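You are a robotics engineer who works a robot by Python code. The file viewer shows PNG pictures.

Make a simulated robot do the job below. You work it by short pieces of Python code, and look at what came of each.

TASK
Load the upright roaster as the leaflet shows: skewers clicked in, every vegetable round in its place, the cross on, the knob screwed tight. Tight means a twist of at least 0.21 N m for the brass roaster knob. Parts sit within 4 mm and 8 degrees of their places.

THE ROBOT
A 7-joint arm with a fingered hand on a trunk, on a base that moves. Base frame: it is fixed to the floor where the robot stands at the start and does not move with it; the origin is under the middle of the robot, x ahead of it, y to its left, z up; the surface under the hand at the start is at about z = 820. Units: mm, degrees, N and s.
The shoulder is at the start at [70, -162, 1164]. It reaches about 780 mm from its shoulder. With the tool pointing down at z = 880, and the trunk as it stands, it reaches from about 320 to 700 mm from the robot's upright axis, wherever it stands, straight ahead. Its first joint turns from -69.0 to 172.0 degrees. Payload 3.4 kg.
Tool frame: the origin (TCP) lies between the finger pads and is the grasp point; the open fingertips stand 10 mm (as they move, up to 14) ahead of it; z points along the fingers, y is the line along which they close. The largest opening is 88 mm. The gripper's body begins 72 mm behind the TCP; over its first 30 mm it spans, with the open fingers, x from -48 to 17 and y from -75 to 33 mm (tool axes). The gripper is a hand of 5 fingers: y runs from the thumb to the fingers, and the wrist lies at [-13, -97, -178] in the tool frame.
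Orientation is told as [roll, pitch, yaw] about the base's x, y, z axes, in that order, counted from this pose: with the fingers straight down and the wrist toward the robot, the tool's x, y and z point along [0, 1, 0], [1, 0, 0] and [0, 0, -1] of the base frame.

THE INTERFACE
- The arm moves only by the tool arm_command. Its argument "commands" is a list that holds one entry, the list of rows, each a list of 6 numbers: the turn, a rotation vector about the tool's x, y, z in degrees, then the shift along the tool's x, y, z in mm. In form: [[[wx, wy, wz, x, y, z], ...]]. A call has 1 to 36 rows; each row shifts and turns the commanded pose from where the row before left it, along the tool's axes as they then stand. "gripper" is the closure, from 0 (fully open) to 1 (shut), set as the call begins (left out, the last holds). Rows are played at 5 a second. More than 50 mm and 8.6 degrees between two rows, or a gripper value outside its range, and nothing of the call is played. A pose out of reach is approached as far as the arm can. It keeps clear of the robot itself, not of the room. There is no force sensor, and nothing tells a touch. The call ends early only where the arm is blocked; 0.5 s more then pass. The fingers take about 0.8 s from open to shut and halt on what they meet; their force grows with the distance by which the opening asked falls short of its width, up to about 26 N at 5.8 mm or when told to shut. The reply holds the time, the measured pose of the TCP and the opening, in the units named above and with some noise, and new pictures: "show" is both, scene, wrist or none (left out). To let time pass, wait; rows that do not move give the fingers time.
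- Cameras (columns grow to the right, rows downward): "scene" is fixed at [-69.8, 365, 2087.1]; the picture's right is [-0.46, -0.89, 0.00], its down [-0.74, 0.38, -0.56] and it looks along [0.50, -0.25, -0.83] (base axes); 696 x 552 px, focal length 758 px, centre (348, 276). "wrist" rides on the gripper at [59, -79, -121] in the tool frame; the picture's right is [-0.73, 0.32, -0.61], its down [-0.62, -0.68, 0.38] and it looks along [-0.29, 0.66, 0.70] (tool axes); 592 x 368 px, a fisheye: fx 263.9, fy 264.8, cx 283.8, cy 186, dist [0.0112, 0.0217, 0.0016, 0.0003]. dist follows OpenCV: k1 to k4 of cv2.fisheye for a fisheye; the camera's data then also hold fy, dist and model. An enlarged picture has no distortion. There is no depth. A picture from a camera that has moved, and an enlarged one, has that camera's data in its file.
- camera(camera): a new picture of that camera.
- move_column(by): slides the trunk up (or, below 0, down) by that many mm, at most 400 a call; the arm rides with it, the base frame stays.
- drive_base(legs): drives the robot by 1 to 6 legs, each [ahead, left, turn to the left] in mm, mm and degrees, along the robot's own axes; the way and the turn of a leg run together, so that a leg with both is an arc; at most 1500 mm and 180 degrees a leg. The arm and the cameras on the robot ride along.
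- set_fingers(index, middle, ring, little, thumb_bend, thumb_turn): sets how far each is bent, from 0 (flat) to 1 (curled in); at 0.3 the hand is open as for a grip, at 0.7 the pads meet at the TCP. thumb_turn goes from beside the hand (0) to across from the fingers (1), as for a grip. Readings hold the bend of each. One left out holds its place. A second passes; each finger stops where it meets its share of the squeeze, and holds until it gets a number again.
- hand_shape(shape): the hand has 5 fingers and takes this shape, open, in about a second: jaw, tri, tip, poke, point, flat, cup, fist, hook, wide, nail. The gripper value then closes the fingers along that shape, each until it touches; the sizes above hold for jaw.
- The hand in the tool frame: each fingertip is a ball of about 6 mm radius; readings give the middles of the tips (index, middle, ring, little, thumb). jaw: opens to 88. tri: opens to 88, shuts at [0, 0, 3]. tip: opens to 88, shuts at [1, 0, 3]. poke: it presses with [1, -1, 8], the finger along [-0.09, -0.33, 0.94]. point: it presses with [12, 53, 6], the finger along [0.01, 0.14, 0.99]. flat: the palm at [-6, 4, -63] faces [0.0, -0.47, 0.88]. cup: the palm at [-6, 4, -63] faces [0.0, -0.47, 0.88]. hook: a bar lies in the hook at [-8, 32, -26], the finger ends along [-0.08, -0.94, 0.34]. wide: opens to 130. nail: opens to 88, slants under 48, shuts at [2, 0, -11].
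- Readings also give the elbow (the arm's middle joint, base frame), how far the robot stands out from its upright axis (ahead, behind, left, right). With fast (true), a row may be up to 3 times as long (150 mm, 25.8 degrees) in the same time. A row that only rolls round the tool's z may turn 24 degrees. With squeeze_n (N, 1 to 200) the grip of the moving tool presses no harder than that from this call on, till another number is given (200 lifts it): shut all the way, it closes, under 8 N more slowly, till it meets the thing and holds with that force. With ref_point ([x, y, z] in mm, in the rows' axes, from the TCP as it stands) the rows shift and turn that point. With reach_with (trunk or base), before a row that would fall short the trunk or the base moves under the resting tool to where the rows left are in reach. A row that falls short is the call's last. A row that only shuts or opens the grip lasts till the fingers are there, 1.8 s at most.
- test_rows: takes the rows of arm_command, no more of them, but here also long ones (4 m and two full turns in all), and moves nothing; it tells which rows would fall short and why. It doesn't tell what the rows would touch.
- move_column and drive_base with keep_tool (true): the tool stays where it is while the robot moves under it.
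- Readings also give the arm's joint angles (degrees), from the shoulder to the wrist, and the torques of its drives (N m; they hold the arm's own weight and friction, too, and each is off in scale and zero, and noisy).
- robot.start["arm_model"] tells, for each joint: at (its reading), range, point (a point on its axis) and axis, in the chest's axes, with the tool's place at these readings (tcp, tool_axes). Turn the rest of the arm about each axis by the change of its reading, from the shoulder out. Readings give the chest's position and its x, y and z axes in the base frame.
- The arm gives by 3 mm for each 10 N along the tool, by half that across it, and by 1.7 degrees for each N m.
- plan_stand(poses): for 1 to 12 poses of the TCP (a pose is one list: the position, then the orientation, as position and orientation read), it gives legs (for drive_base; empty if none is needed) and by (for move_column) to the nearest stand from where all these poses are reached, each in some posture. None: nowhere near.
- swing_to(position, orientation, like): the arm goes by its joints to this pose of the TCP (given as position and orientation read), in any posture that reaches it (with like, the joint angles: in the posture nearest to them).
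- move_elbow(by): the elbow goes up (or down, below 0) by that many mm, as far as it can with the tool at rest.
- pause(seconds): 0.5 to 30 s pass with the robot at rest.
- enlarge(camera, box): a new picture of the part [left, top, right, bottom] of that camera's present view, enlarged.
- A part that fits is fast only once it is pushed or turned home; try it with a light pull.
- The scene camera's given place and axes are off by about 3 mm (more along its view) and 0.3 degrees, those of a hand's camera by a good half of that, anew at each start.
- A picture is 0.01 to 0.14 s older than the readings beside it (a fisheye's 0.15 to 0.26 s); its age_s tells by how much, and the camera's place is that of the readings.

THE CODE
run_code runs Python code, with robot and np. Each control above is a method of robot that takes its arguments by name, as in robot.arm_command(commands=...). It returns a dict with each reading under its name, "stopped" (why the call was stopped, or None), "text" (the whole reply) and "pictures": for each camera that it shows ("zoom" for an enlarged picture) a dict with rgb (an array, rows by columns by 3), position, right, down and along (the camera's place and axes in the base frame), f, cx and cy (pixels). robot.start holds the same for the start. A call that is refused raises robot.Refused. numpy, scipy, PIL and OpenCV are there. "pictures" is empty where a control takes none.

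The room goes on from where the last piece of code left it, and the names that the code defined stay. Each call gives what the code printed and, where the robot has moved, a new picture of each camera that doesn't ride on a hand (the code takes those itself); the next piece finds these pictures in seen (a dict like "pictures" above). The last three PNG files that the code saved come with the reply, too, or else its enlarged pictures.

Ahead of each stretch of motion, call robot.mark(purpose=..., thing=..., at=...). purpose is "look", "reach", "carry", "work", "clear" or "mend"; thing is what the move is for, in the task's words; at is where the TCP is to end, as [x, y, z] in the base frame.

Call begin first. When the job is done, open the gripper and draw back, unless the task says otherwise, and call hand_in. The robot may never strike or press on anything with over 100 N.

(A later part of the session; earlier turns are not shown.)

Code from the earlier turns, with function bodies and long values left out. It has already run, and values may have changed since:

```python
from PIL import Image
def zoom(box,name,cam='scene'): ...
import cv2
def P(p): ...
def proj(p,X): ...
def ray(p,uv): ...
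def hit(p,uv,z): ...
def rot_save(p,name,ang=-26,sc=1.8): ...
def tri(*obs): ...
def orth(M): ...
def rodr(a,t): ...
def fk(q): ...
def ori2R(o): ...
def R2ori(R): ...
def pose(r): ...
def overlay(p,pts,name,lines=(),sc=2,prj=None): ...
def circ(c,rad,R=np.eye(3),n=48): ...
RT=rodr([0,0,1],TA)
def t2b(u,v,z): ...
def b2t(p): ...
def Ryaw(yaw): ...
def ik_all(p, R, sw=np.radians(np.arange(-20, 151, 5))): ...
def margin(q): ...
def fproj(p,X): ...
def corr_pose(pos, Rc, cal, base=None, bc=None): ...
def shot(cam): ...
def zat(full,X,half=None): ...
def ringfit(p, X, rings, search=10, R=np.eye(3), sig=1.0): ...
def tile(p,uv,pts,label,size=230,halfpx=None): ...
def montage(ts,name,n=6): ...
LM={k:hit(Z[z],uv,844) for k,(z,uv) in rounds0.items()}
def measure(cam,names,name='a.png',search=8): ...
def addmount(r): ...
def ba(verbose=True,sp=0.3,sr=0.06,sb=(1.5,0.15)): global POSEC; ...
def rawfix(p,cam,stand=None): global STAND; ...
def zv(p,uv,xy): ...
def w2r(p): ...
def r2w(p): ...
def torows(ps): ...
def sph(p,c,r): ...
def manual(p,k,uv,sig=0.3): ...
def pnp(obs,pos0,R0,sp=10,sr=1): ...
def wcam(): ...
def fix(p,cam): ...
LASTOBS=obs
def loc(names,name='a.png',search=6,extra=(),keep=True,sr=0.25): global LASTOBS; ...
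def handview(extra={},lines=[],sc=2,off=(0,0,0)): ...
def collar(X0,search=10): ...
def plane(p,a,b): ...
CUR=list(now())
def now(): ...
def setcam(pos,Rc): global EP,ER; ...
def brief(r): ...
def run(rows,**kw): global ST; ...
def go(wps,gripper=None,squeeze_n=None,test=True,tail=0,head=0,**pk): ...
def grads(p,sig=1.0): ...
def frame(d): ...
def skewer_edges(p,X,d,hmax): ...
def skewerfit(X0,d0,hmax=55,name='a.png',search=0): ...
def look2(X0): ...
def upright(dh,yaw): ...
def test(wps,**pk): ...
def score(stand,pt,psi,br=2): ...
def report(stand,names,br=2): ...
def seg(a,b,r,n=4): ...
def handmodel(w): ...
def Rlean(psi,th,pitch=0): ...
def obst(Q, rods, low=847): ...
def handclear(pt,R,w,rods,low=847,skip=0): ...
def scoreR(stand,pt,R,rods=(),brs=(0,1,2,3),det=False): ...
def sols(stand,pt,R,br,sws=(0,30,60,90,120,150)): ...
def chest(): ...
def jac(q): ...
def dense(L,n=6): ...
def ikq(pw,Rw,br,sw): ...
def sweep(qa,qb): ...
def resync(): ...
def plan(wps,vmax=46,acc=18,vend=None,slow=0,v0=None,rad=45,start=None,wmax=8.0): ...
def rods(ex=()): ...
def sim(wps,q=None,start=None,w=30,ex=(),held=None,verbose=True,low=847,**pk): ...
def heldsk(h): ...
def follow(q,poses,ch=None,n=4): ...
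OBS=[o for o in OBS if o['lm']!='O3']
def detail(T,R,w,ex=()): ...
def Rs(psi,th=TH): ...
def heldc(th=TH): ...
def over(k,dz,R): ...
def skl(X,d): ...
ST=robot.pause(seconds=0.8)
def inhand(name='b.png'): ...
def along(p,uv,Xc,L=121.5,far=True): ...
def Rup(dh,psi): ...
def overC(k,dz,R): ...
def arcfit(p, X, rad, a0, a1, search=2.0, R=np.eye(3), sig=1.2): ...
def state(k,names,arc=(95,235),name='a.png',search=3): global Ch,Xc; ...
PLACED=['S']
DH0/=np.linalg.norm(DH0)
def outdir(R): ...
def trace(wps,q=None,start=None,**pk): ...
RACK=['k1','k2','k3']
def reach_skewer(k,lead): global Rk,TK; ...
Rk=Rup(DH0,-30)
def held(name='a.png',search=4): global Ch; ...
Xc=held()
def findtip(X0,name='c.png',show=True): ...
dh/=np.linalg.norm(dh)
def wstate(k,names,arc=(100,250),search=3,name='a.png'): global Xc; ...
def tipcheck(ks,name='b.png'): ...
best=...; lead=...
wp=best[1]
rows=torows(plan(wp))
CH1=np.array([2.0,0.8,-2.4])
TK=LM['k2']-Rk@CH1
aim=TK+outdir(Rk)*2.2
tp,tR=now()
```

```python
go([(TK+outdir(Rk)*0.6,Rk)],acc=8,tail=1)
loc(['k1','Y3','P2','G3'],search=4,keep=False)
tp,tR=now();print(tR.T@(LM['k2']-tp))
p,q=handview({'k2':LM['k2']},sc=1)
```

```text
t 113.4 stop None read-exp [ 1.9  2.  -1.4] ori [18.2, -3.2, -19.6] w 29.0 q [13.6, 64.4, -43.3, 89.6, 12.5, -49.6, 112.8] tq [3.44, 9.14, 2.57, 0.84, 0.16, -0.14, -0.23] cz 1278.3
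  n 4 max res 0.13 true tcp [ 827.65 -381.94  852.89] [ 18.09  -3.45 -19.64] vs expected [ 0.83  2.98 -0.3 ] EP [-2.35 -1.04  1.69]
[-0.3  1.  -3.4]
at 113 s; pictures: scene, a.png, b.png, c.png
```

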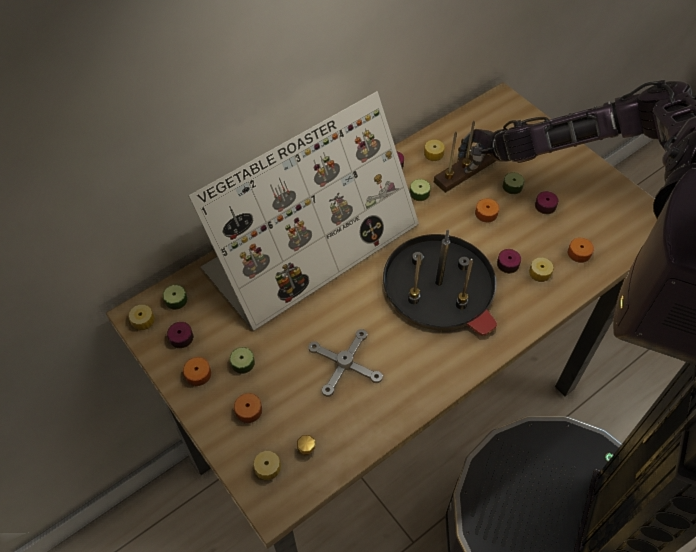

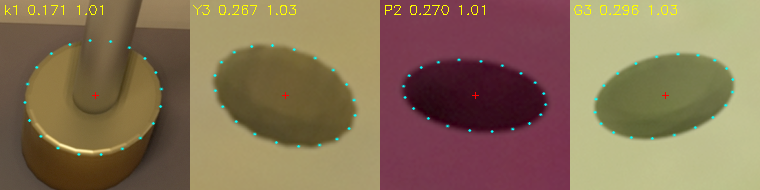

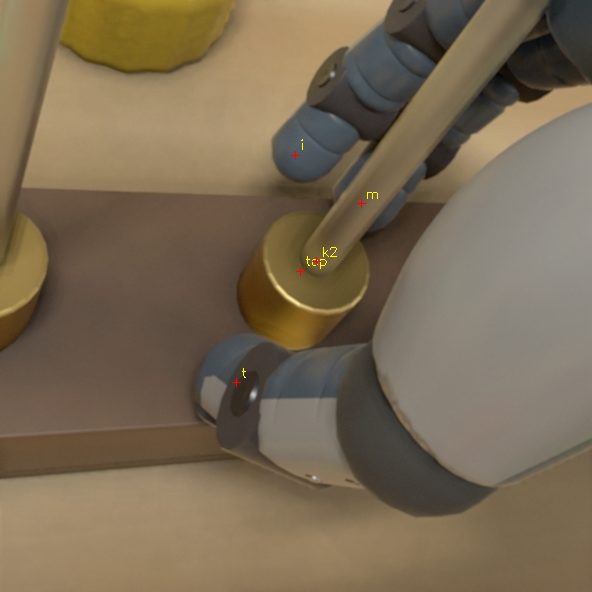

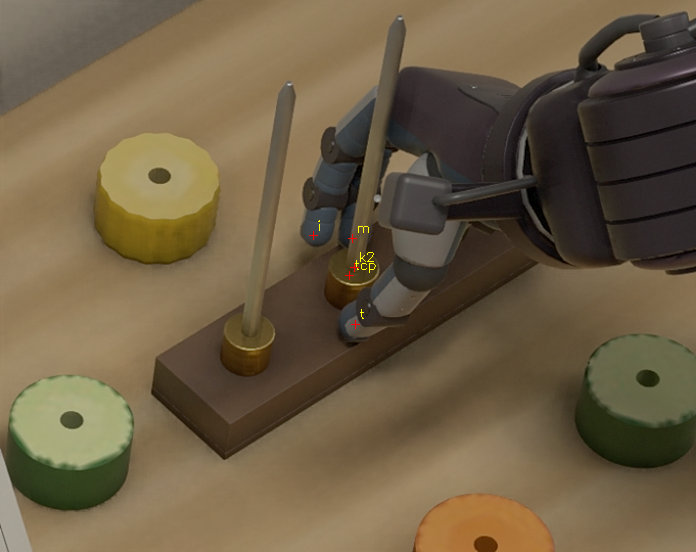

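```python
CUR[0]=TK+outdir(Rk)*0.6;CUR[1]=Rk.copy()
go([(CUR[0]+[0,0,1.5],Rk)],acc=8,tail=2)
loc(['k1','Y3','P2','G3'],search=4,keep=False)
tp,tR=now();c_=tR.T@(LM['k2']-tp);print(c_)
if 0.3<c_[0]<2.8 and -3.3<c_[2]<-1:
    run([[0]*6]*2,gripper=0.872)
    loc(['k1','Y3','P2','G3'],search=4,keep=False)
    tp,tR=now();print(tR.T@(LM['k2']-tp),ST['fingertips'])
p,q=handview({'k2':LM['k2']},sc=1)
```

```text
t 114.3 stop None read-exp [-0.2  2.5 -1.9] ori [18.0, -3.3, -19.6] w 30.2 q [13.5, 64.5, -43.3, 89.8, 12.4, -49.7, 112.9] tq [4.33, 9.06, 3.52, 1.54, -0.15, -0.15, -0.01] cz 1276.9
  n 4 max res 0.13 true tcp [ 827.53 -383.29  853.03] [ 18.11  -3.46 -19.57] vs expected [ 0.72  1.63 -1.66] EP [-1.47 -1.89  1.93]
[ 0.9  0.7 -2.9]
t 115.5 stop None read-exp [-0.2  0.   0.2] ori [18.0, -3.3, -19.6] w 13.1 q [13.4, 64.6, -43.3, 89.8, 12.4, -49.7, 112.9] tq [4.68, 8.95, 3.38, 1.14, 0.03, -0.26, -0.13] cz 1276.9
  n 4 max res 0.17 true tcp [ 827.45 -383.59  853.27] [ 18.09  -3.53 -19.57] vs expected [-0.09 -0.31  0.25] EP [-1.35 -2.19  1.97]
[ 1.2  0.6 -2.6] [[7.4, 11.0, 2.9], [-7.4, 10.7, 3.0], [-21.9, -6.2, -49.3], [-30.8, -5.9, -53.6], [2.0, -10.9, 1.3]]
at 115 s; pictures: scene, a.png, b.png, c.png
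```

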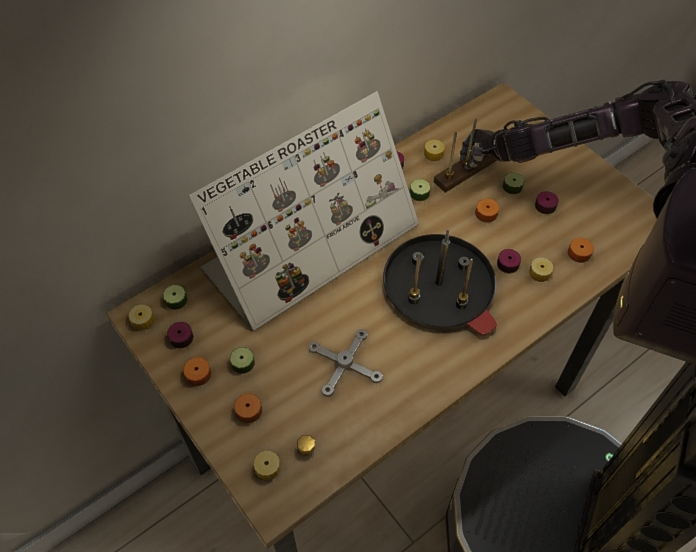

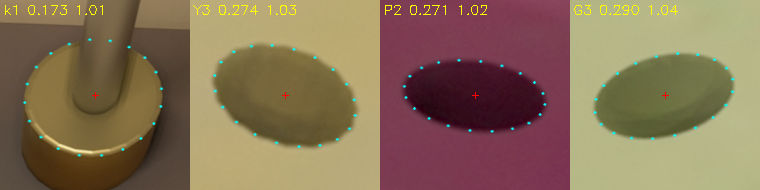

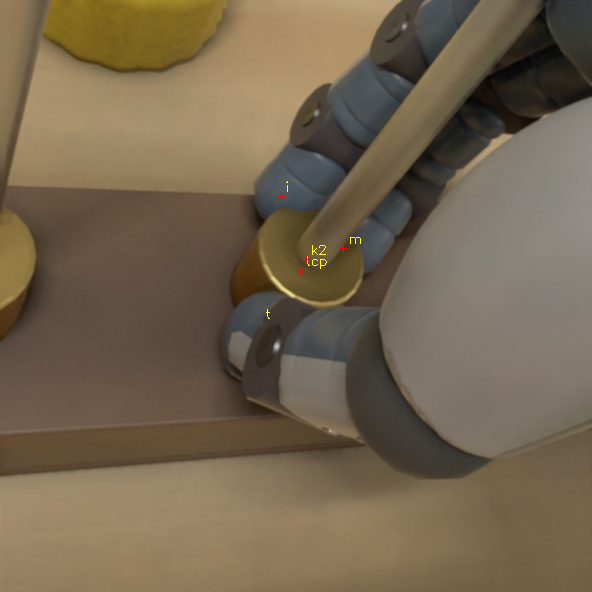

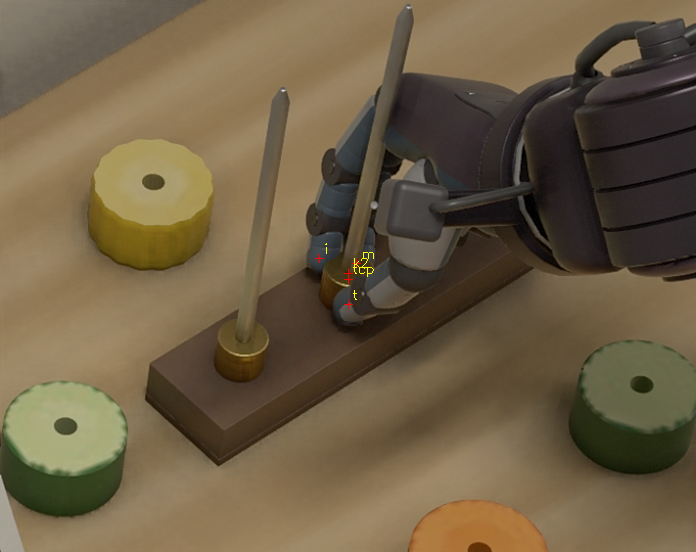

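```python
RACK.remove('k2');Ch=np.array([2.0,0.7,-2.0]);dh=np.array([0.25,0.04,-0.967]);dh/=np.linalg.norm(dh)
hs=np.array([(*Ch,10)]+seg(Ch-25*dh,Ch+121*dh,3.3,12))
tp,tR=now()
dA=np.array([0.19,0.03,-0.98])
for ps in (20,35,50,65,80,95):
    RN=Rup(dh,ps)
    wp=[(tp+[0,0,32],tR,12),(t2b(672,-520,905),Rup(dh,-22),40),(t2b(630,-380,903),Rup(dh,ps*0.7),40),(overC('N',28,RN),RN,20),(overC('N',8,RN),RN)]
    print(ps,[round(handclear(b2t(overC('N',-10.3,Rup(d,ps))),RT.T@Rup(d,ps),30,rods(),830,18)) for d in (dA,dh,DH0)]);sim(wp,w=13,held=hs)
```

```text
20 [8, 7, 10]
rows 11 qend [ 26.  51. -56. 108.  17. -53.  76.] minmargin 26 j6 maxdq 10 elbow [ 469. -618. 1094.] arm clr 103
   hand [19, 41, 50, 49, 48, 54, 54, 52, 34, 19, 11]
   held [-4, 17, 28, 32, 31, 31, 30, 29, 26, 17, 4]
35 [14, 16, 18]
rows 12 qend [ 31.  54. -61. 104.  31. -40.  57.] minmargin 27 j6 maxdq 11 elbow [ 481. -625. 1114.] arm clr 117
   hand [20, 41, 50, 48, 47, 52, 54, 54, 52, 49, 27, 19]
   held [-3, 18, 28, 31, 31, 31, 31, 30, 29, 26, 17, 4]
50 [19, 18, 18]
rows 14 qend [ 39.  56. -69.  98.  55. -31.  29.] minmargin 27 j6 maxdq 13 elbow [ 497. -622. 1135.] arm clr 126
   hand [19, 40, 49, 49, 47, 45, 52, 54, 54, 53, 52, 49, 40, 27]
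   held [-4, 17, 27, 31, 32, 31, 31, 31, 31, 30, 28, 26, 17, 4]
65 [19, 18, 18]
rows 16 qend [ 45.  55. -73.  91.  85. -32.  -9.] minmargin 27 j6 maxdq 16 elbow [ 508. -610. 1142.] arm clr 118
   hand [18, 40, 49, 49, 47, 44, 45, 51, 50, 54, 54, 53, 51, 49, 40, 27]
   held [-5, 17, 27, 31, 32, 32, 31, 31, 31, 31, 30, 29, 28, 25, 16, 4]
80 [19, 18, 18]
rows 17 qend [ 45.  51. -69.  82. 102. -43. -37.] minmargin 28 j6 maxdq 21 elbow [ 514. -591. 1134.] arm clr 99
   hand [20, 41, 49, 48, 46, 43, 44, 47, 45, 49, 54, 53, 53, 51, 49, 41, 27]
   held [-3, 18, 28, 31, 32, 32, 31, 31, 31, 31, 30, 30, 29, 27, 25, 17, 4]
95 [19, 18, 18]
rows 19 qend [ 48.  45. -67.  72. 108. -57. -56.] minmargin 24 j6 maxdq 23 elbow [ 521. -563. 1129.] arm clr 87
   hand [20, 41, 49, 48, 46, 43, 42, 46, 42, 42, 48, 54, 54, 53, 52, 50, 49, 41, 27]
   held [-4, 18, 27, 30, 31, 32, 31, 31, 31, 31, 31, 30, 30, 29, 28, 27, 25, 17, 4]
at 115 s; pictures: none, as the robot has not moved
```

```python
def rodfit(Xc,d0,name='b.png',rng=8):
    fw=shot('wrist');fs=shot('scene');P_=[zat(fw,Xc+d0*92,95),zat(fs,Xc+d0*65,40)]
    F=frame(d0);g=np.radians(np.arange(-rng,rng+.01,0.2));A,B=np.meshgrid(g,g);D=d0+np.tan(A.ravel())[:,None]*F[:,0]+np.tan(B.ravel())[:,None]*F[:,1];D/=np.linalg.norm(D,axis=1)[:,None]
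    s=np.r_[np.linspace(55,111,22),114,116,118,120];r=np.where(s<112,3,3-(s-112)*2.1/9.5);tot=0
    for p in P_:
        gx,gy=grads(p,1.2);X=Xc+D[:,None]*s[None,:,None];n=np.cross(D[:,None],X-p['position']);n/=np.linalg.norm(n,axis=2)[...,None]
        for sg in (1,-1):
            U=proj(p,(X+sg*n*r[None,:,None]).reshape(-1,3)).reshape(len(D),-1,2).astype(np.float32);t=U[:,20]-U[:,0];t/=np.linalg.norm(t,axis=1)[:,None]
            tot=tot+(np.linalg.norm(cv2.remap(gx,U[...,0],U[...,1],1)*t[:,None,1,None]-cv2.remap(gy,U[...,0],U[...,1],1)*t[:,None,0,None],axis=-1)**0.5).mean(1)
    d=D[np.argmax(tot)];ims=[]
    for p in P_:
        X=Xc+d*s[:,None];n=np.cross(d,X-p['position']);n/=np.linalg.norm(n,axis=1)[:,None]
        overlay(p,[Xc+d*121.5],'t.png',[X+n*r[:,None],X-n*r[:,None]],sc=1);ims.append(np.array(Image.open('t.png'))[:552])
    Image.fromarray(np.concatenate(ims,1)).save(name);return d
RN=Rup(dh,50)
wp=[(tp+[0,0,32],tR,12),(t2b(672,-520,905),Rup(dh,-22),40),(t2b(630,-380,903),Rup(dh,35),40),(overC('N',28,RN),RN,20),(overC('N',7,RN),RN)]
robot.mark(purpose='carry',thing='skewer',at=overC('N',-10,RN).round().tolist())
go(wp,acc=12,v0=(9,14),tail=2)
fw=shot('wrist');Image.fromarray(fw['rgb']).resize((1184,736),Image.BICUBIC).save('b.png')
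print({k:fproj(fw,LM[k]).round().tolist() for k in LM if (LM[k]-fw['position'])@fw['along']>0 and 0<fproj(fw,LM[k])[0]<592})
```

```text
t 119.6 stop None read-exp [0.9 1.4 0.7] ori [14.9, -2.3, 60.2] w 12.4 q [38.9, 55.7, -68.6, 98.3, 54.1, -30.8, 30.0] tq [8.46, 5.93, 4.96, 2.68, 0.0, 0.6, 0.03] cz 1279.7
{'Y1': [288.0, 15.0], 'G1': [300.0, 29.0], 'P1': [261.0, 12.0], 'O1': [220.0, -1.0], 'G2': [209.0, 10.0], 'O2': [159.0, -6.0], 'Y2': [100.0, -18.0], 'Y3': [494.0, 395.0], 'G3': [436.0, 347.0], 'O3': [362.0, 519.0], 'G4': [417.0, 586.0], 'P4': [131.0, 544.0], 'P2': [476.0, 313.0], 'sS': [44.0, 278.0], 'sW': [145.0, 176.0], 'sN': [255.0, 255.0], 'sE': [179.0, 384.0], 'c0': [147.0, 84.0], 'c1': [175.0, 48.0], 'c2': [113.0, 31.0], 'c3': [73.0, 65.0], 'k1': [462.0, 419.0], 'k2': [476.0, 462.0], 'k3': [488.0, 500.0], 'k4': [498.0, 535.0], 'kS': [34.0, 270.0], 'kW': [145.0, 163.0]}
at 120 s; pictures: scene, b.png
```

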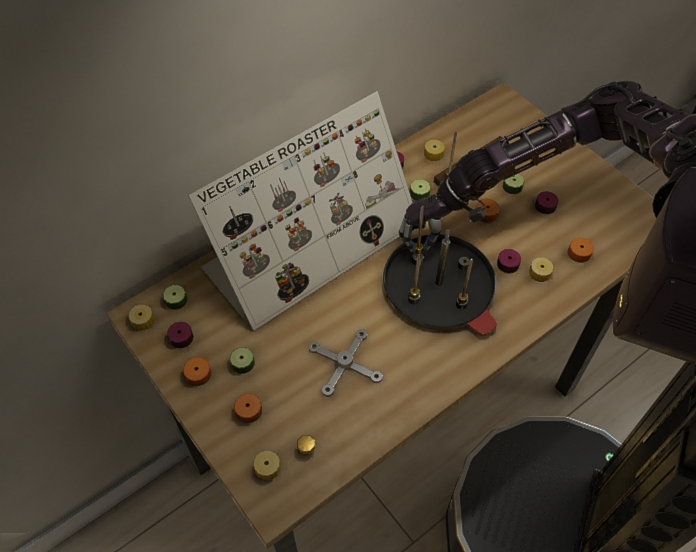

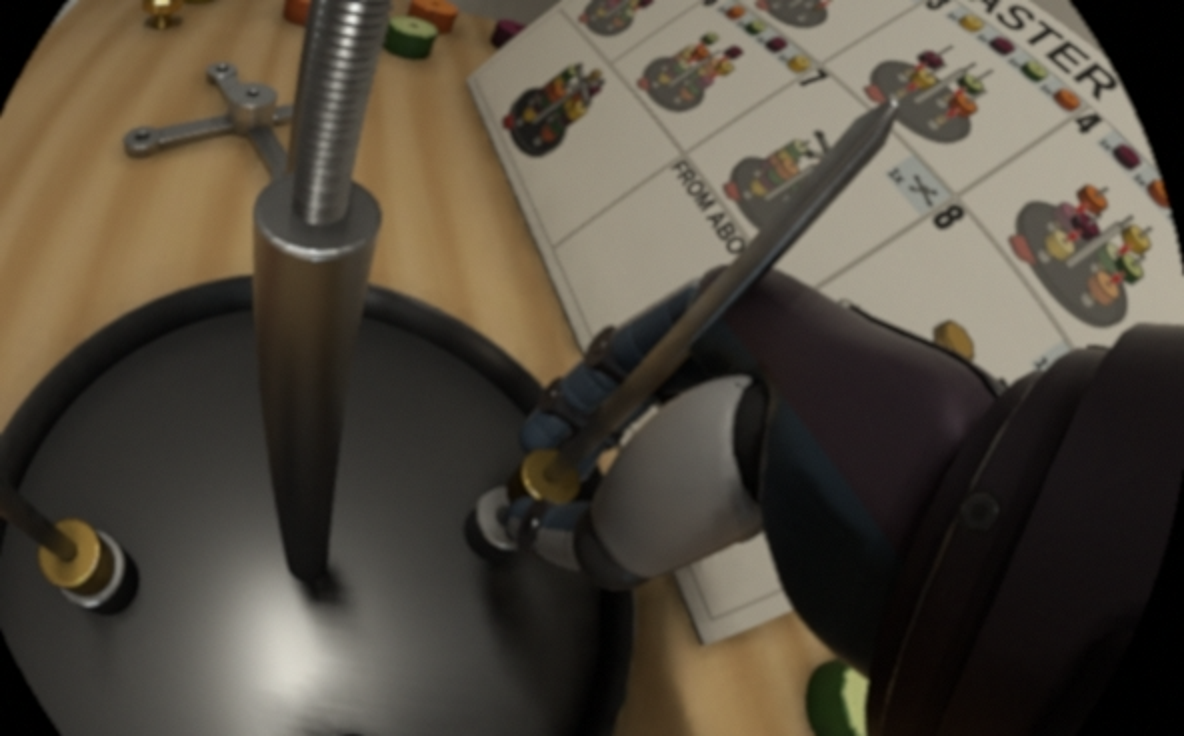

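```python
state('N',['kS','c3','c2'],arc=(100,250),search=5)
tp,tR=now();d=rodfit(Xc,tR@dh);print(d.round(3).tolist(),(tR.T@d).round(3).tolist(),Xc-25*d-LM['sN'])
```

```text
n 4 max res 0.13 true tcp [ 662.38 -163.93  876.94] [14.71 -2.53 60.22] vs expected [0.43 1.87 1.41] EP [-1.82 -1.73  2.64]
collar-socket [ 1.7   0.39 33.82] [0.17, 0.17] in hand [ 0.35  0.06 -2.88] if on axis: scene h 35.13 off 1.22, wrist h 36.29 off 0.93
[0.012, 0.009, 1.0] [0.248, 0.057, -0.967] [1.4 0.2 8.8]
at 120 s; pictures: a.png, t.png, b.png
```

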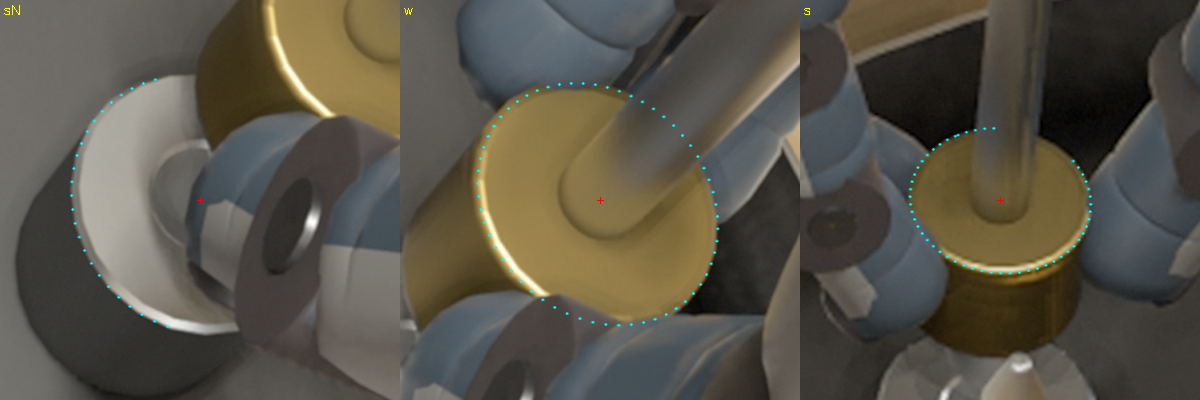

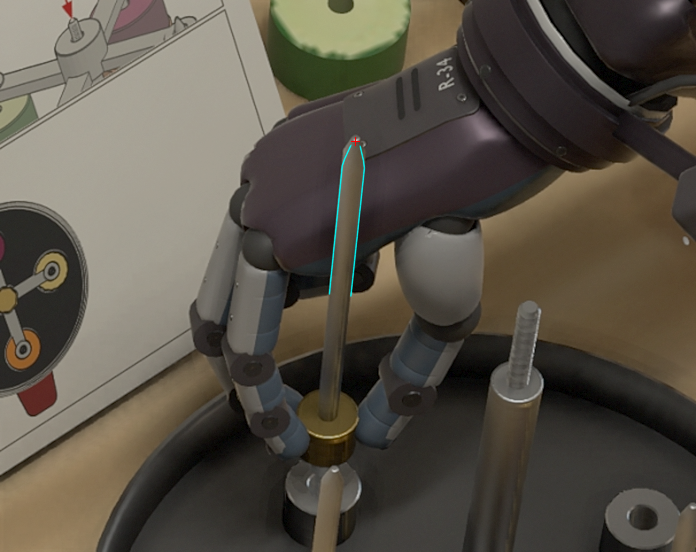

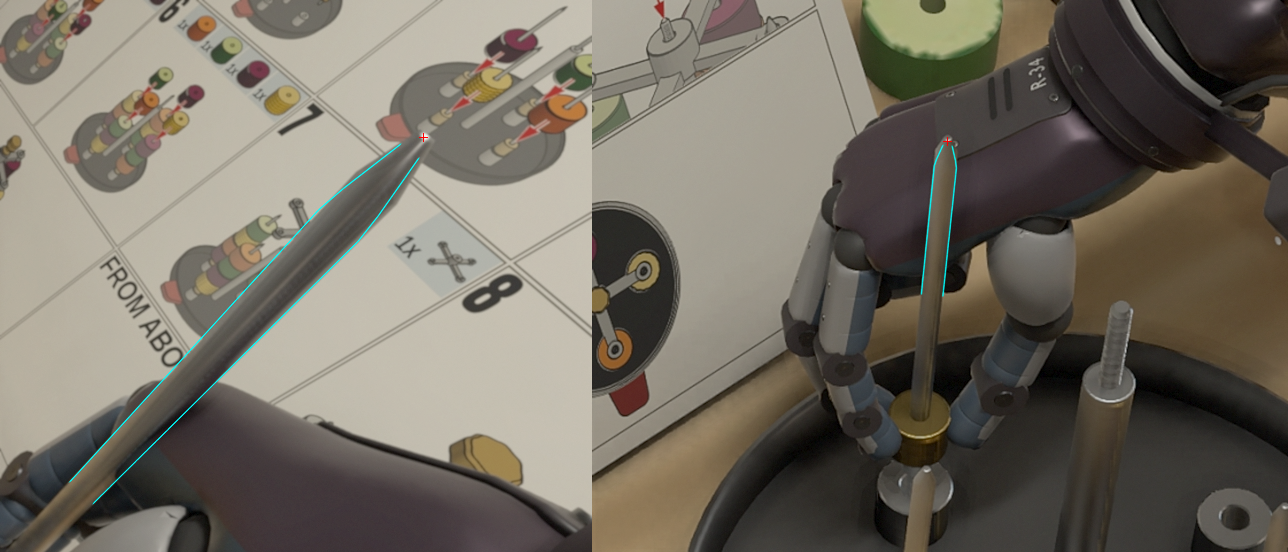

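```python
Ch=tR.T@(Xc-tp);dh=tR.T@d;RN=Rup(dh,50)
go([(overC('N',3,RN),RN,2),(overC('N',-4.5,RN),RN)],acc=5,tail=1)
cmd=now()
state('N',['kS','c3','c2'],arc=(120,240),search=3);tipcheck('NW')
```

```text
t 121.0 stop None read-exp [ 0.4 -0.4  0.9] ori [14.5, -2.9, 60.8] w 11.0 q [37.5, 54.7, -68.9, 96.5, 52.6, -28.8, 29.3] tq [8.62, 5.51, 4.87, 2.87, 0.03, 0.56, 0.01] cz 1279.7
  n 4 max res 0.20 true tcp [ 660.29 -164.51  862.79] [14.32 -3.15 60.67] vs expected [-0.42 -0.21 -0.83] EP [-2.61 -1.51  0.89]
collar-socket [-0.53 -0.26 18.45] [0.02, 0.02] in hand [ 0.11 -0.11 -1.68] if on axis: scene h 18.05 off 0.53, wrist h 17.66 off 0.15
at 121 s; pictures: scene, c.png, a.png, b.png
```

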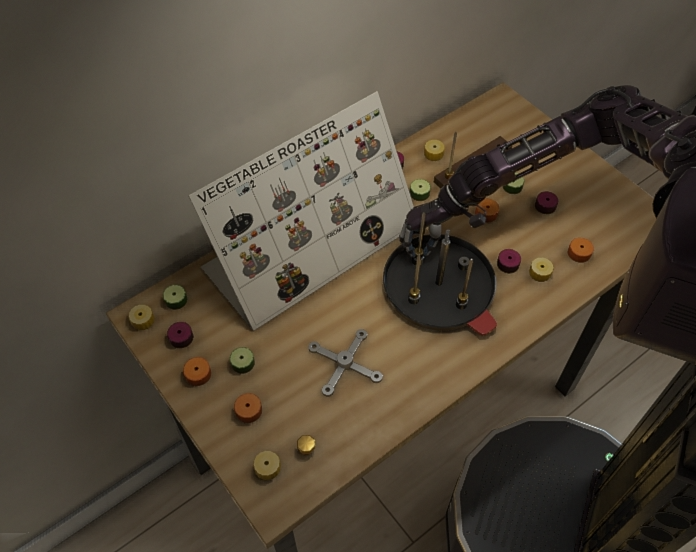

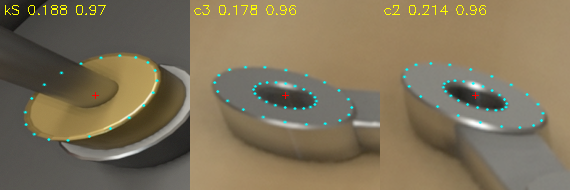

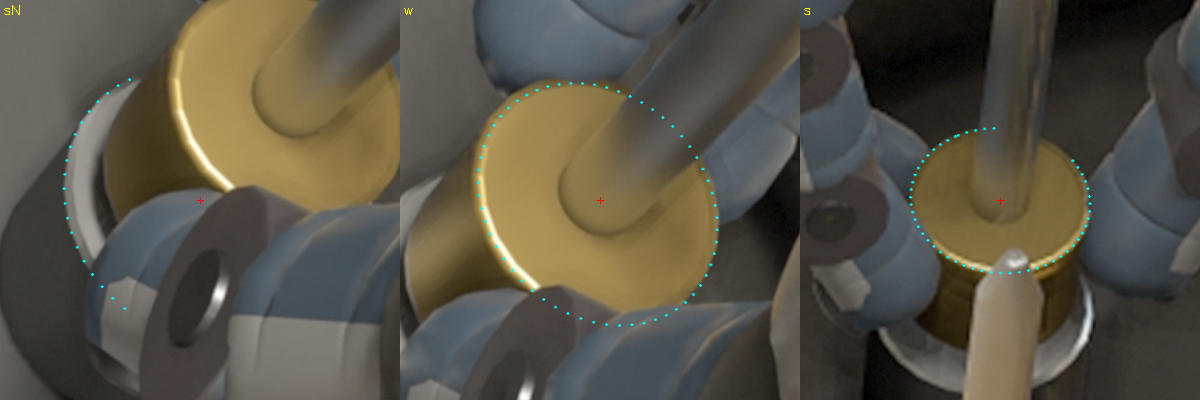

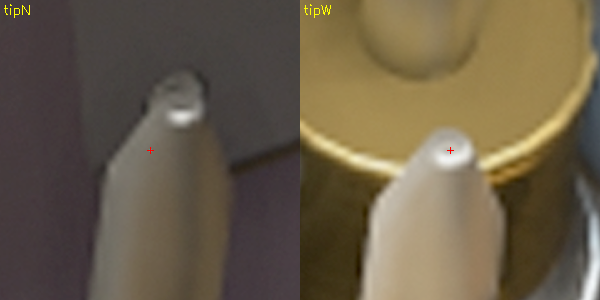

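```python
tp,tR=now();Ch=tR.T@(Xc-tp)
robot.mark(purpose='work',thing='skewer',at=overC('N',-10.3,RN).round().tolist())
go([(overC('N',-14.8,RN),RN)],acc=4,tail=1)
cmd=now()
state('N',['kS','c3','c2'],arc=(130,230),search=4);tipcheck('NW')
true=now();CUR[0],CUR[1]=cmd;print('give',true[0]-cmd[0])
```

```text
t 122.3 stop None read-exp [0.1 0.2 1.1] ori [14.5, -3.1, 60.8] w 11.5 q [37.2, 54.1, -69.2, 95.0, 53.1, -27.7, 28.3] tq [6.62, 5.64, 3.3, 1.56, -0.14, 0.03, -0.09] cz 1279.7
  n 4 max res 0.12 true tcp [ 661.23 -164.64  856.42] [14.36 -3.22 60.66] vs expected [ 0.41 -0.4   1.88] EP [-2.27 -2.14  1.62]
collar-socket [-0.08 -0.06 14.81] [0.13, 0.13] in hand [ 1.37  0.09 -4.17] if on axis: scene h 14.57 off 0.17, wrist h 14.86 off 0.06
give [ 0.4 -0.4  1.9]
at 122 s; pictures: scene, c.png, a.png, b.png
```

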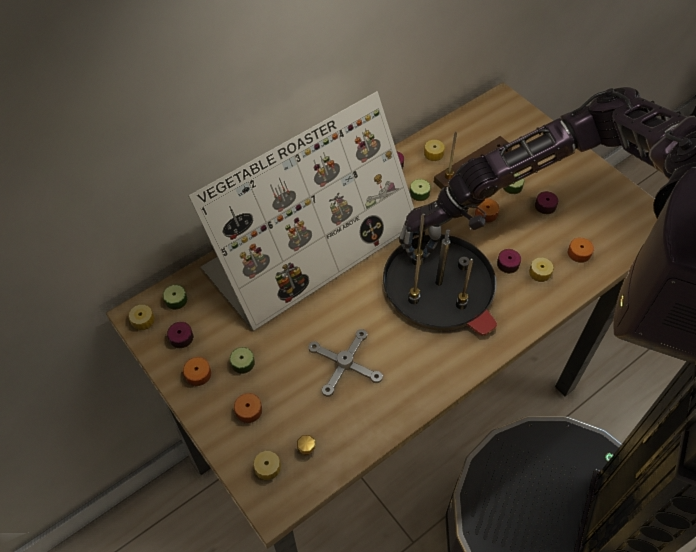

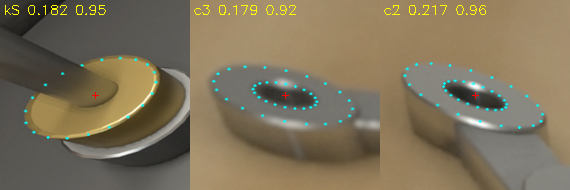

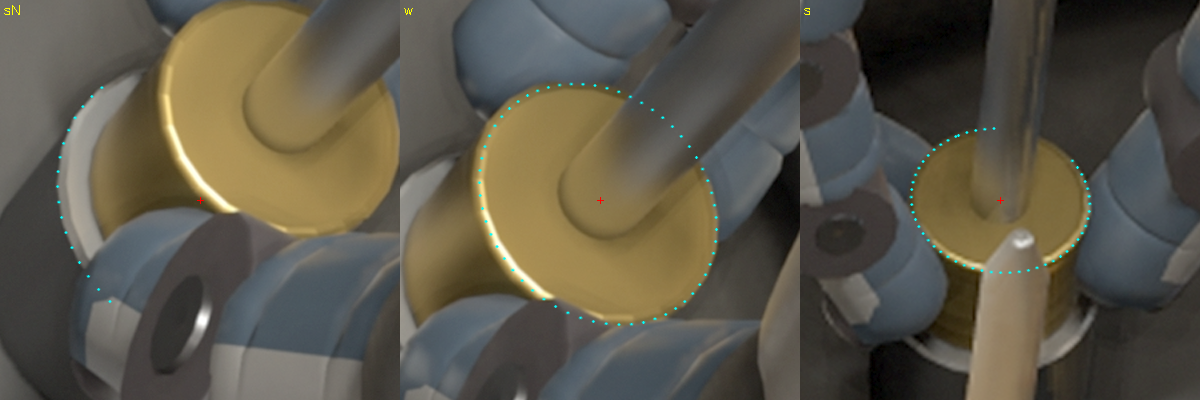

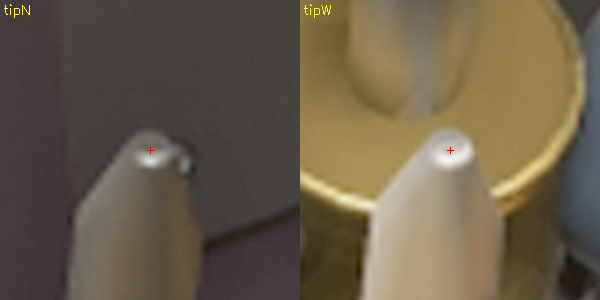

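```python
Ch=np.array([1.0,0.1,-3.])
tp,tR=now();go([(tp+[0,0,6],tR)],acc=4,tail=1)
cmd=now()
state('N',['kS','c3','c2'],arc=(130,230),search=4);tipcheck('NW')
true=now();CUR[0],CUR[1]=cmd;print('give',true[0]-cmd[0])
PLACED.append('N');LM['kN']=LM['sN']+[0,0,14.76]
tp,tR=now()
lead=[(tp+[0,0,12]+outdir(tR)*6,tR,8),(tp+[0,0,32]+outdir(tR)*35,Rup(dh,46),20),(t2b(655,-410,905),Rup(DH0,5),50)]
wp=reach_skewer('k1',lead)
print([b2t(w[0]).round().tolist() for w in wp])
qq,pp=sim(wp,w=30);print(test(wp))
```

```text
t 123.5 stop None read-exp [ 0.6 -1.6 -2.3] ori [14.5, -2.9, 60.7] w 10.9 q [37.3, 54.3, -68.9, 95.7, 52.8, -28.4, 28.8] tq [9.96, 5.81, 5.61, 3.27, 0.1, 0.9, 0.01] cz 1278.5
  n 4 max res 0.24 true tcp [ 661.02 -164.47  858.88] [14.32 -3.07 60.64] vs expected [ 0.21 -0.23 -1.66] EP [-2.68 -0.77  2.28]
collar-socket [-0.05 -0.02 14.91] [0.18, 0.18] in hand [ 0.52 -0.04 -1.96] if on axis: scene h 14.61 off 0.15, wrist h 15.11 off 0.07
give [ 0.2 -0.2 -1.7]
[[625.0, -285.0, 873.0], [648.0, -303.0, 893.0], [655.0, -410.0, 905.0], [677.0, -526.0, 899.0], [723.0, -514.0, 880.0], [739.0, -485.0, 866.0]]
rows 14 qend [ 13.  59. -37.  94.  11. -58. 108.] minmargin 23 j6 maxdq 13 elbow [ 444. -668. 1116.] arm clr 130
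   hand [5, 24, 38, 40, 43, 45, 46, 43, 37, 42, 40, 27, 14, 9]
ok
at 123 s; pictures: scene, c.png, a.png, b.png
```

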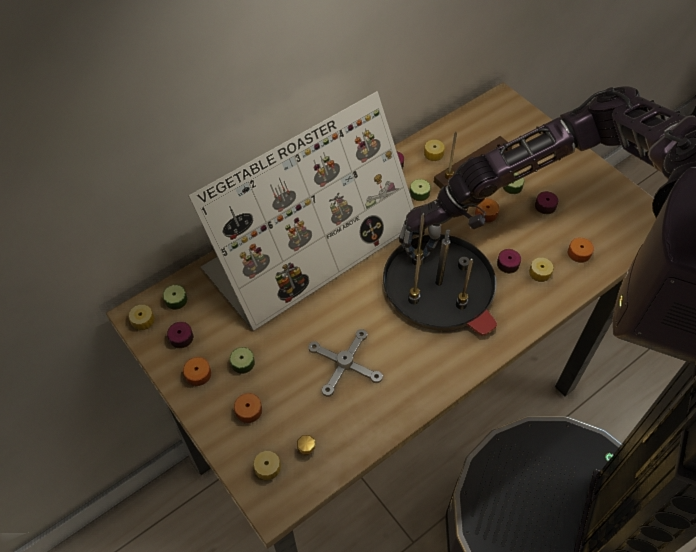

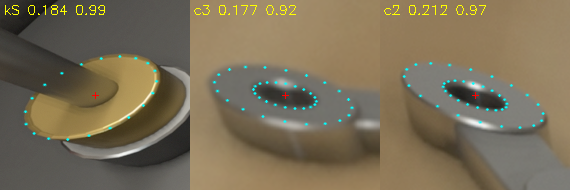

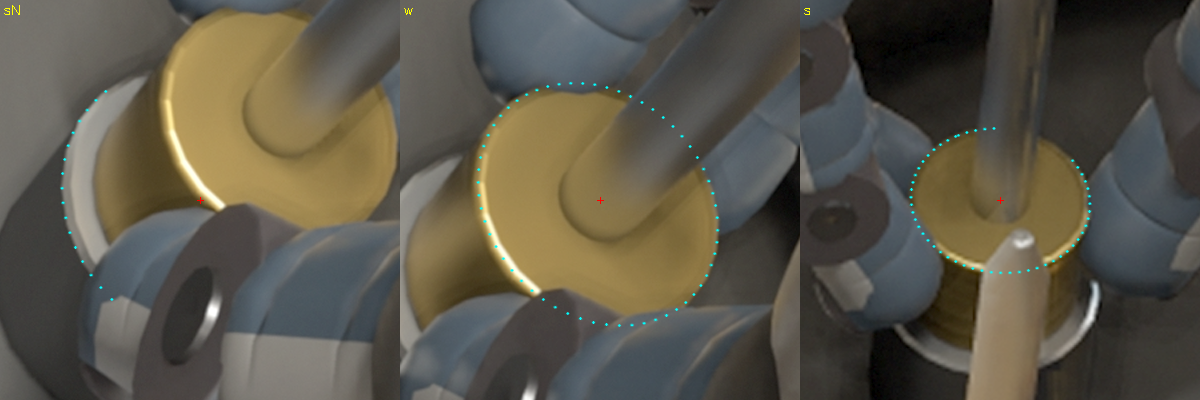

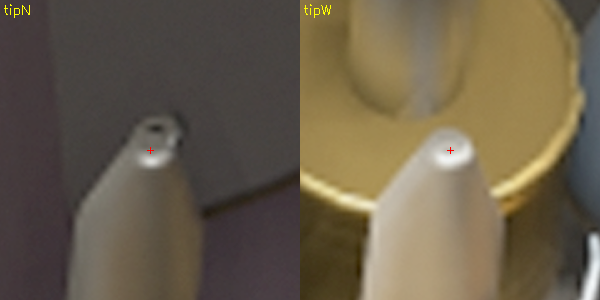

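```python
for psk in (-30,-15,0):
    lead=[(tp+[0,0,12]+outdir(tR)*6,tR,8),(tp+[0,0,32]+outdir(tR)*35,Rup(dh,46),20),(t2b(655,-410,905),Rup(DH0,15),50)]
    wp=reach_skewer('k1',lead);sim(wp,w=30);print(test(wp+[(TK,Rk)]))
psk=-15;wp=reach_skewer('k1',lead);wp[-1]=(TK+[0,0,9]+outdir(Rk)*7,Rk)
robot.mark(purpose='clear',thing='skewer',at=wp[1][0].round().tolist())
rows=torows(plan(wp,vend=8,slow=6));assert 'every row is in reach' in robot.test_rows(commands=[rows])['text']
run([[0]*6],gripper=0.66)
robot.mark(purpose='reach',thing='skewer',at=TK.round().tolist())
run(rows+[[0]*6]*2)
loc(['k1','Y3','P2','G3'],search=7,keep=False)
tp,tR=now();print(tR.T@(LM['k1']-tp));tipcheck('NWS')
```

```text
rows 14 qend [ 13.  59. -37.  94.  11. -58. 108.] minmargin 23 j6 maxdq 13 elbow [ 444. -668. 1117.] arm clr 130
   hand [5, 25, 39, 42, 44, 46, 45, 35, 38, 43, 40, 27, 14, 9]
ok
rows 12 qend [ 13.  64. -40.  91.  17. -41.  97.] minmargin 35 j4 maxdq 13 elbow [ 446. -683. 1138.] arm clr 130
   hand [5, 25, 39, 42, 45, 42, 30, 31, 41, 27, 14, 9]
ok
rows 12 qend [ 18.  68. -48.  85.  31. -25.  78.] minmargin 36 j4 maxdq 14 elbow [ 455. -687. 1158.] arm clr 129
   hand [4, 23, 38, 41, 44, 39, 23, 23, 41, 25, 14, 9]
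ok
t 124.8 stop None read-exp [ 0.5  0.9 -0.2] ori [14.5, -2.9, 60.7] w 27.6 q [37.4, 54.4, -68.9, 95.8, 52.9, -28.4, 28.8] tq [8.28, 5.46, 4.66, 2.49, -0.01, 0.54, -0.02] cz 1278.5
t 128.0 stop None read-exp [-0.6 -1.8 -0.3] ori [17.9, -3.5, -4.6] w 27.6 q [13.2, 63.5, -40.4, 91.0, 16.5, -42.1, 97.0] tq [6.64, 9.49, 4.58, 1.83, -0.26, 0.1, -0.04] cz 1277.7
  n 3 max res 0.05 true tcp [ 817.53 -344.81  862.05] [18.07 -3.47 -4.64] vs expected [-0.14 -2.11 -0.62] EP [-2.27 -1.11  1.95]
[8.3 0.1 9. ]
at 128 s; pictures: scene, a.png, b.png
```

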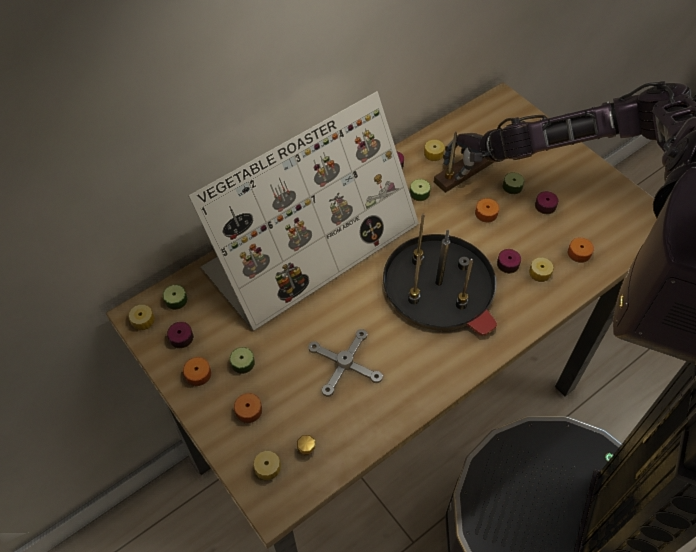

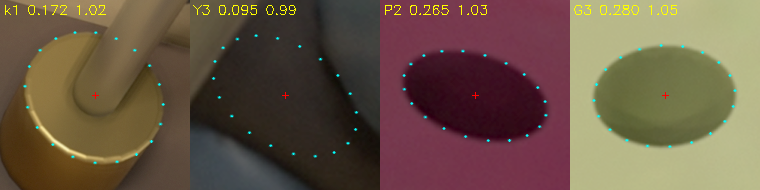

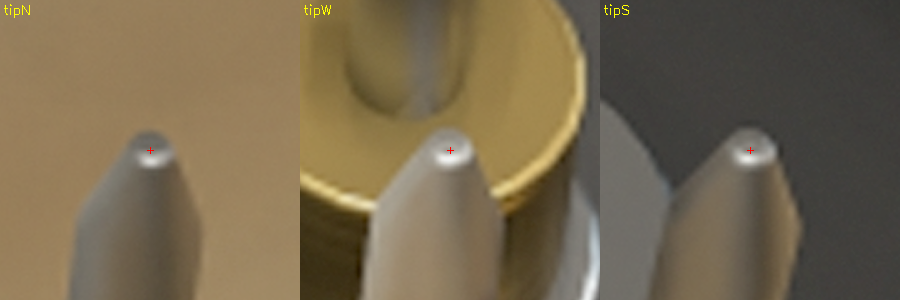

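```python
CH1=np.array([1.5,0.6,-2.1]);TK=LM['k1']-Rk@CH1
go([(TK,Rk)],acc=6,tail=2)
loc(['k1','P2','G3'],search=4,keep=False)
tp,tR=now();c_=tR.T@(LM['k1']-tp);print(c_)
if 0.2<c_[0]<2.8 and -3.3<c_[2]<-1 and abs(c_[1]-0.6)<1.6:
    run([[0]*6]*2,gripper=0.872)
    loc(['k1','P2','G3'],search=4,keep=False)
    tp,tR=now();print(tR.T@(LM['k1']-tp),ST['fingertips'])
p,q=handview({'k1':LM['k1']},sc=1)
RACK.remove('k1');Ch=np.array([1.0,0.4,-2.2]);dh=np.array([0.25,0.05,-0.967]);dh/=np.linalg.norm(dh)
hs=np.array([(*Ch,10)]+seg(Ch-25*dh,Ch+121*dh,3.3,12))
for ps in (0,15,30,45,60):
    RE=Rup(dh,ps)
    wp=[(tp+[0,0,32],tR,12),(t2b(670,-455,905),Rup(dh,ps*0.3-10),40),(overC('E',30,RE),RE,25),(overC('E',7,RE),RE)]
    print(ps,[round(handclear(b2t(overC('E',-10.3,Rup(d,ps))),RT.T@Rup(d,ps),30,rods(),830,18)) for d in (dA,dh,DH0)]);sim(wp,w=13,held=hs)
```

```text
t 129.1 stop None read-exp [0.2 1.8 0. ] ori [17.9, -3.5, -4.6] w 27.5 q [14.4, 60.9, -40.8, 88.9, 15.5, -42.3, 96.1] tq [5.76, 8.85, 4.39, 2.33, -0.28, 0.19, 0.01] cz 1277.7
  n 3 max res 0.07 true tcp [ 818.91 -334.28  853.79] [18.09 -3.49 -4.66] vs expected [0.55 0.7  0.17] EP [-1.89 -2.18  2.09]
[ 0.7  0.1 -2.2]
t 130.5 stop None read-exp [-0.5 -1.3  0.1] ori [18.0, -3.4, -4.5] w 14.2 q [14.3, 61.0, -40.8, 89.0, 15.5, -42.3, 96.1] tq [7.37, 9.84, 5.23, 1.79, -0.51, 0.28, 0.02] cz 1277.7
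  n 3 max res 0.23 true tcp [ 817.47 -334.15  852.83] [18.37 -3.63 -4.82] vs expected [-1.44  0.12 -0.96] EP [-2.83 -0.75  1.03]
[ 1.   1.6 -3. ] [[7.0, 12.1, 2.3], [-7.1, 12.1, 2.0], [-20.8, -4.8, -50.6], [-31.1, -6.4, -54.8], [0.0, -11.8, 2.3]]
0 [17, 18, 18]
rows 8 qend [  7.  54. -49. 126.  -3. -73. 100.] minmargin 7 j6 maxdq 11 elbow [ 417. -662. 1084.] arm clr 145
   hand [19, 41, 51, 54, 53, 51, 40, 26]
   held [-4, 17, 28, 31, 29, 27, 17, 3]
15 [19, 18, 18]
rows 8 qend [  7.  60. -49. 125.   3. -57.  90.] minmargin 17 j4 maxdq 10 elbow [ 425. -679. 1110.] arm clr 156
   hand [19, 41, 51, 54, 53, 51, 40, 26]
   held [-4, 17, 28, 31, 29, 27, 17, 3]
30 [19, 18, 18]
rows 9 qend [ 10.  65. -52. 121.  12. -42.  76.] minmargin 20 j4 maxdq 9 elbow [ 436. -688. 1134.] arm clr 155
   hand [18, 40, 49, 54, 54, 52, 50, 39, 26]
   held [-5, 16, 26, 30, 30, 28, 27, 16, 3]
45 [19, 18, 18]
rows 11 qend [ 19.  68. -59. 116.  29. -29.  54.] minmargin 24 j4 maxdq 8 elbow [ 451. -688. 1154.] arm clr 155
   hand [18, 39, 47, 52, 54, 54, 52, 51, 50, 39, 26]
   held [-5, 15, 23, 29, 31, 30, 29, 28, 26, 15, 3]
60 [19, 18, 18]
rows 13 qend [ 32.  70. -72. 110.  62. -21.  16.] minmargin 30 j4 maxdq 12 elbow [ 470. -680. 1170.] arm clr 155
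   hand [18, 38, 45, 50, 53, 54, 54, 53, 52, 51, 49, 33, 26]
   held [-6, 15, 21, 27, 30, 31, 30, 29, 28, 27, 26, 15, 3]
at 130 s; pictures: scene, a.png, b.png, c.png
```

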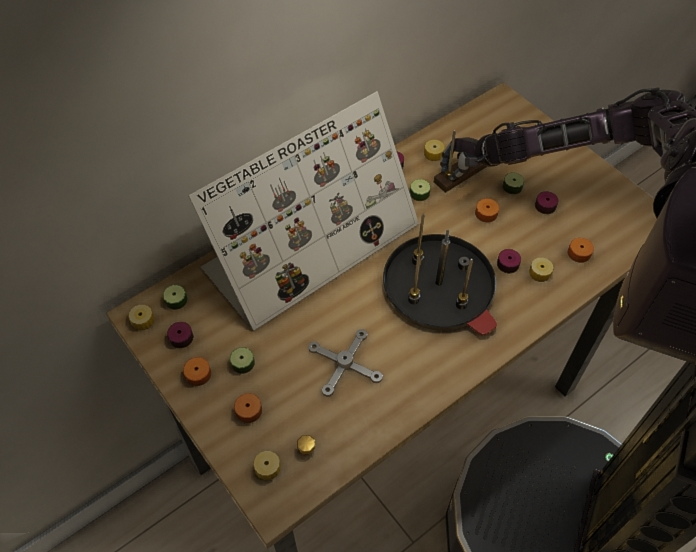

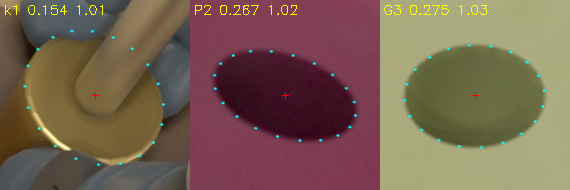

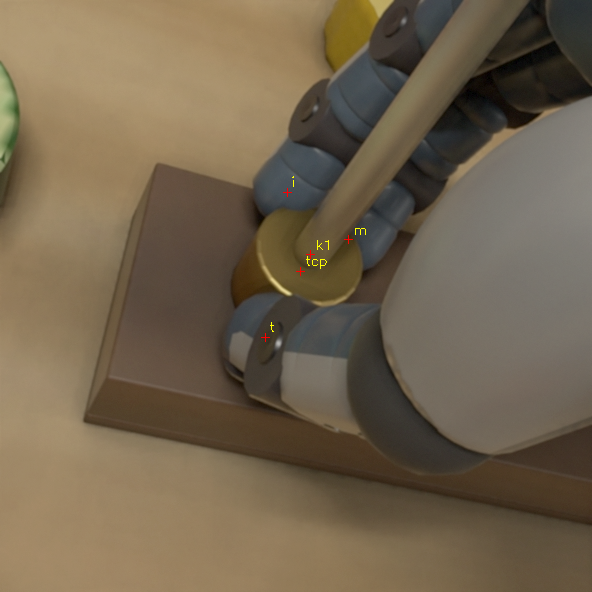

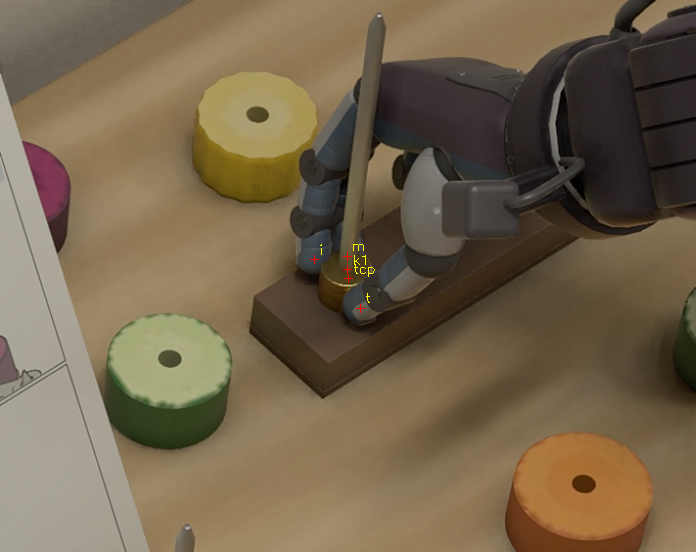

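```python
RE=Rup(dh,30)
wp=[(tp+[0,0,32],tR,12),(t2b(670,-455,905),Rup(dh,0),40),(overC('E',30,RE),RE,25),(overC('E',6,RE),RE)]
robot.mark(purpose='carry',thing='skewer',at=overC('E',-10,RE).round().tolist())
go(wp,acc=12,v0=(9,14),tail=2)
fw=shot('wrist');print({k:fproj(fw,LM[k]).round().tolist() for k in LM if (LM[k]-fw['position'])@fw['along']>0 and 0<fproj(fw,LM[k])[0]<592 and 0<fproj(fw,LM[k])[1]<368})
state('E',['kS','kW','kN'],arc=(100,250),search=5)
tp,tR=now();d=rodfit(Xc,tR@dh);print(d.round(3).tolist(),(tR.T@d).round(3).tolist(),Xc-25*d-LM['sE'])
Image.open('c.png').save('c.png')
```

```text
t 133.6 stop None read-exp [-0.1  0.7  0.9] ori [14.4, -2.2, 40.6] w 11.2 q [11.3, 64.5, -52.2, 121.5, 13.3, -43.1, 74.6] tq [4.68, 7.09, 4.01, 3.33, -0.33, 0.37, 0.03] cz 1276.7
{'Y3': [471.0, 246.0], 'G3': [416.0, 209.0], 'O3': [415.0, 336.0], 'P2': [438.0, 188.0], 'sS': [119.0, 212.0], 'sW': [169.0, 120.0], 'sN': [271.0, 157.0], 'sE': [256.0, 256.0], 'c0': [130.0, 59.0], 'c1': [138.0, 27.0], 'c2': [74.0, 22.0], 'c3': [52.0, 56.0], 'k1': [453.0, 257.0], 'k2': [475.0, 288.0], 'k3': [494.0, 318.0], 'k4': [510.0, 344.0], 't1': [548.0, 199.0], 't2': [572.0, 240.0], 't3': [592.0, 277.0], 'kS': [117.0, 200.0], 'kW': [172.0, 107.0], 'kN': [278.0, 146.0]}
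  n 4 max res 0.28 true tcp [ 608.87 -241.49  876.73] [14.35 -2.48 40.53] vs expected [0.85 0.58 2.12] EP [-1.93 -0.89  2.23]
collar-socket [ 1.65  1.79 33.81] [0.26, 0.26] in hand [ 1.54  1.81 -2.72] if on axis: scene h 33.49 off 2.31, wrist h 37.37 off 0.91
[0.007, 0.055, 0.998] [0.283, 0.084, -0.955] [1.5 0.4 8.9]
at 134 s; pictures: scene, t.png, b.png, c.png
```

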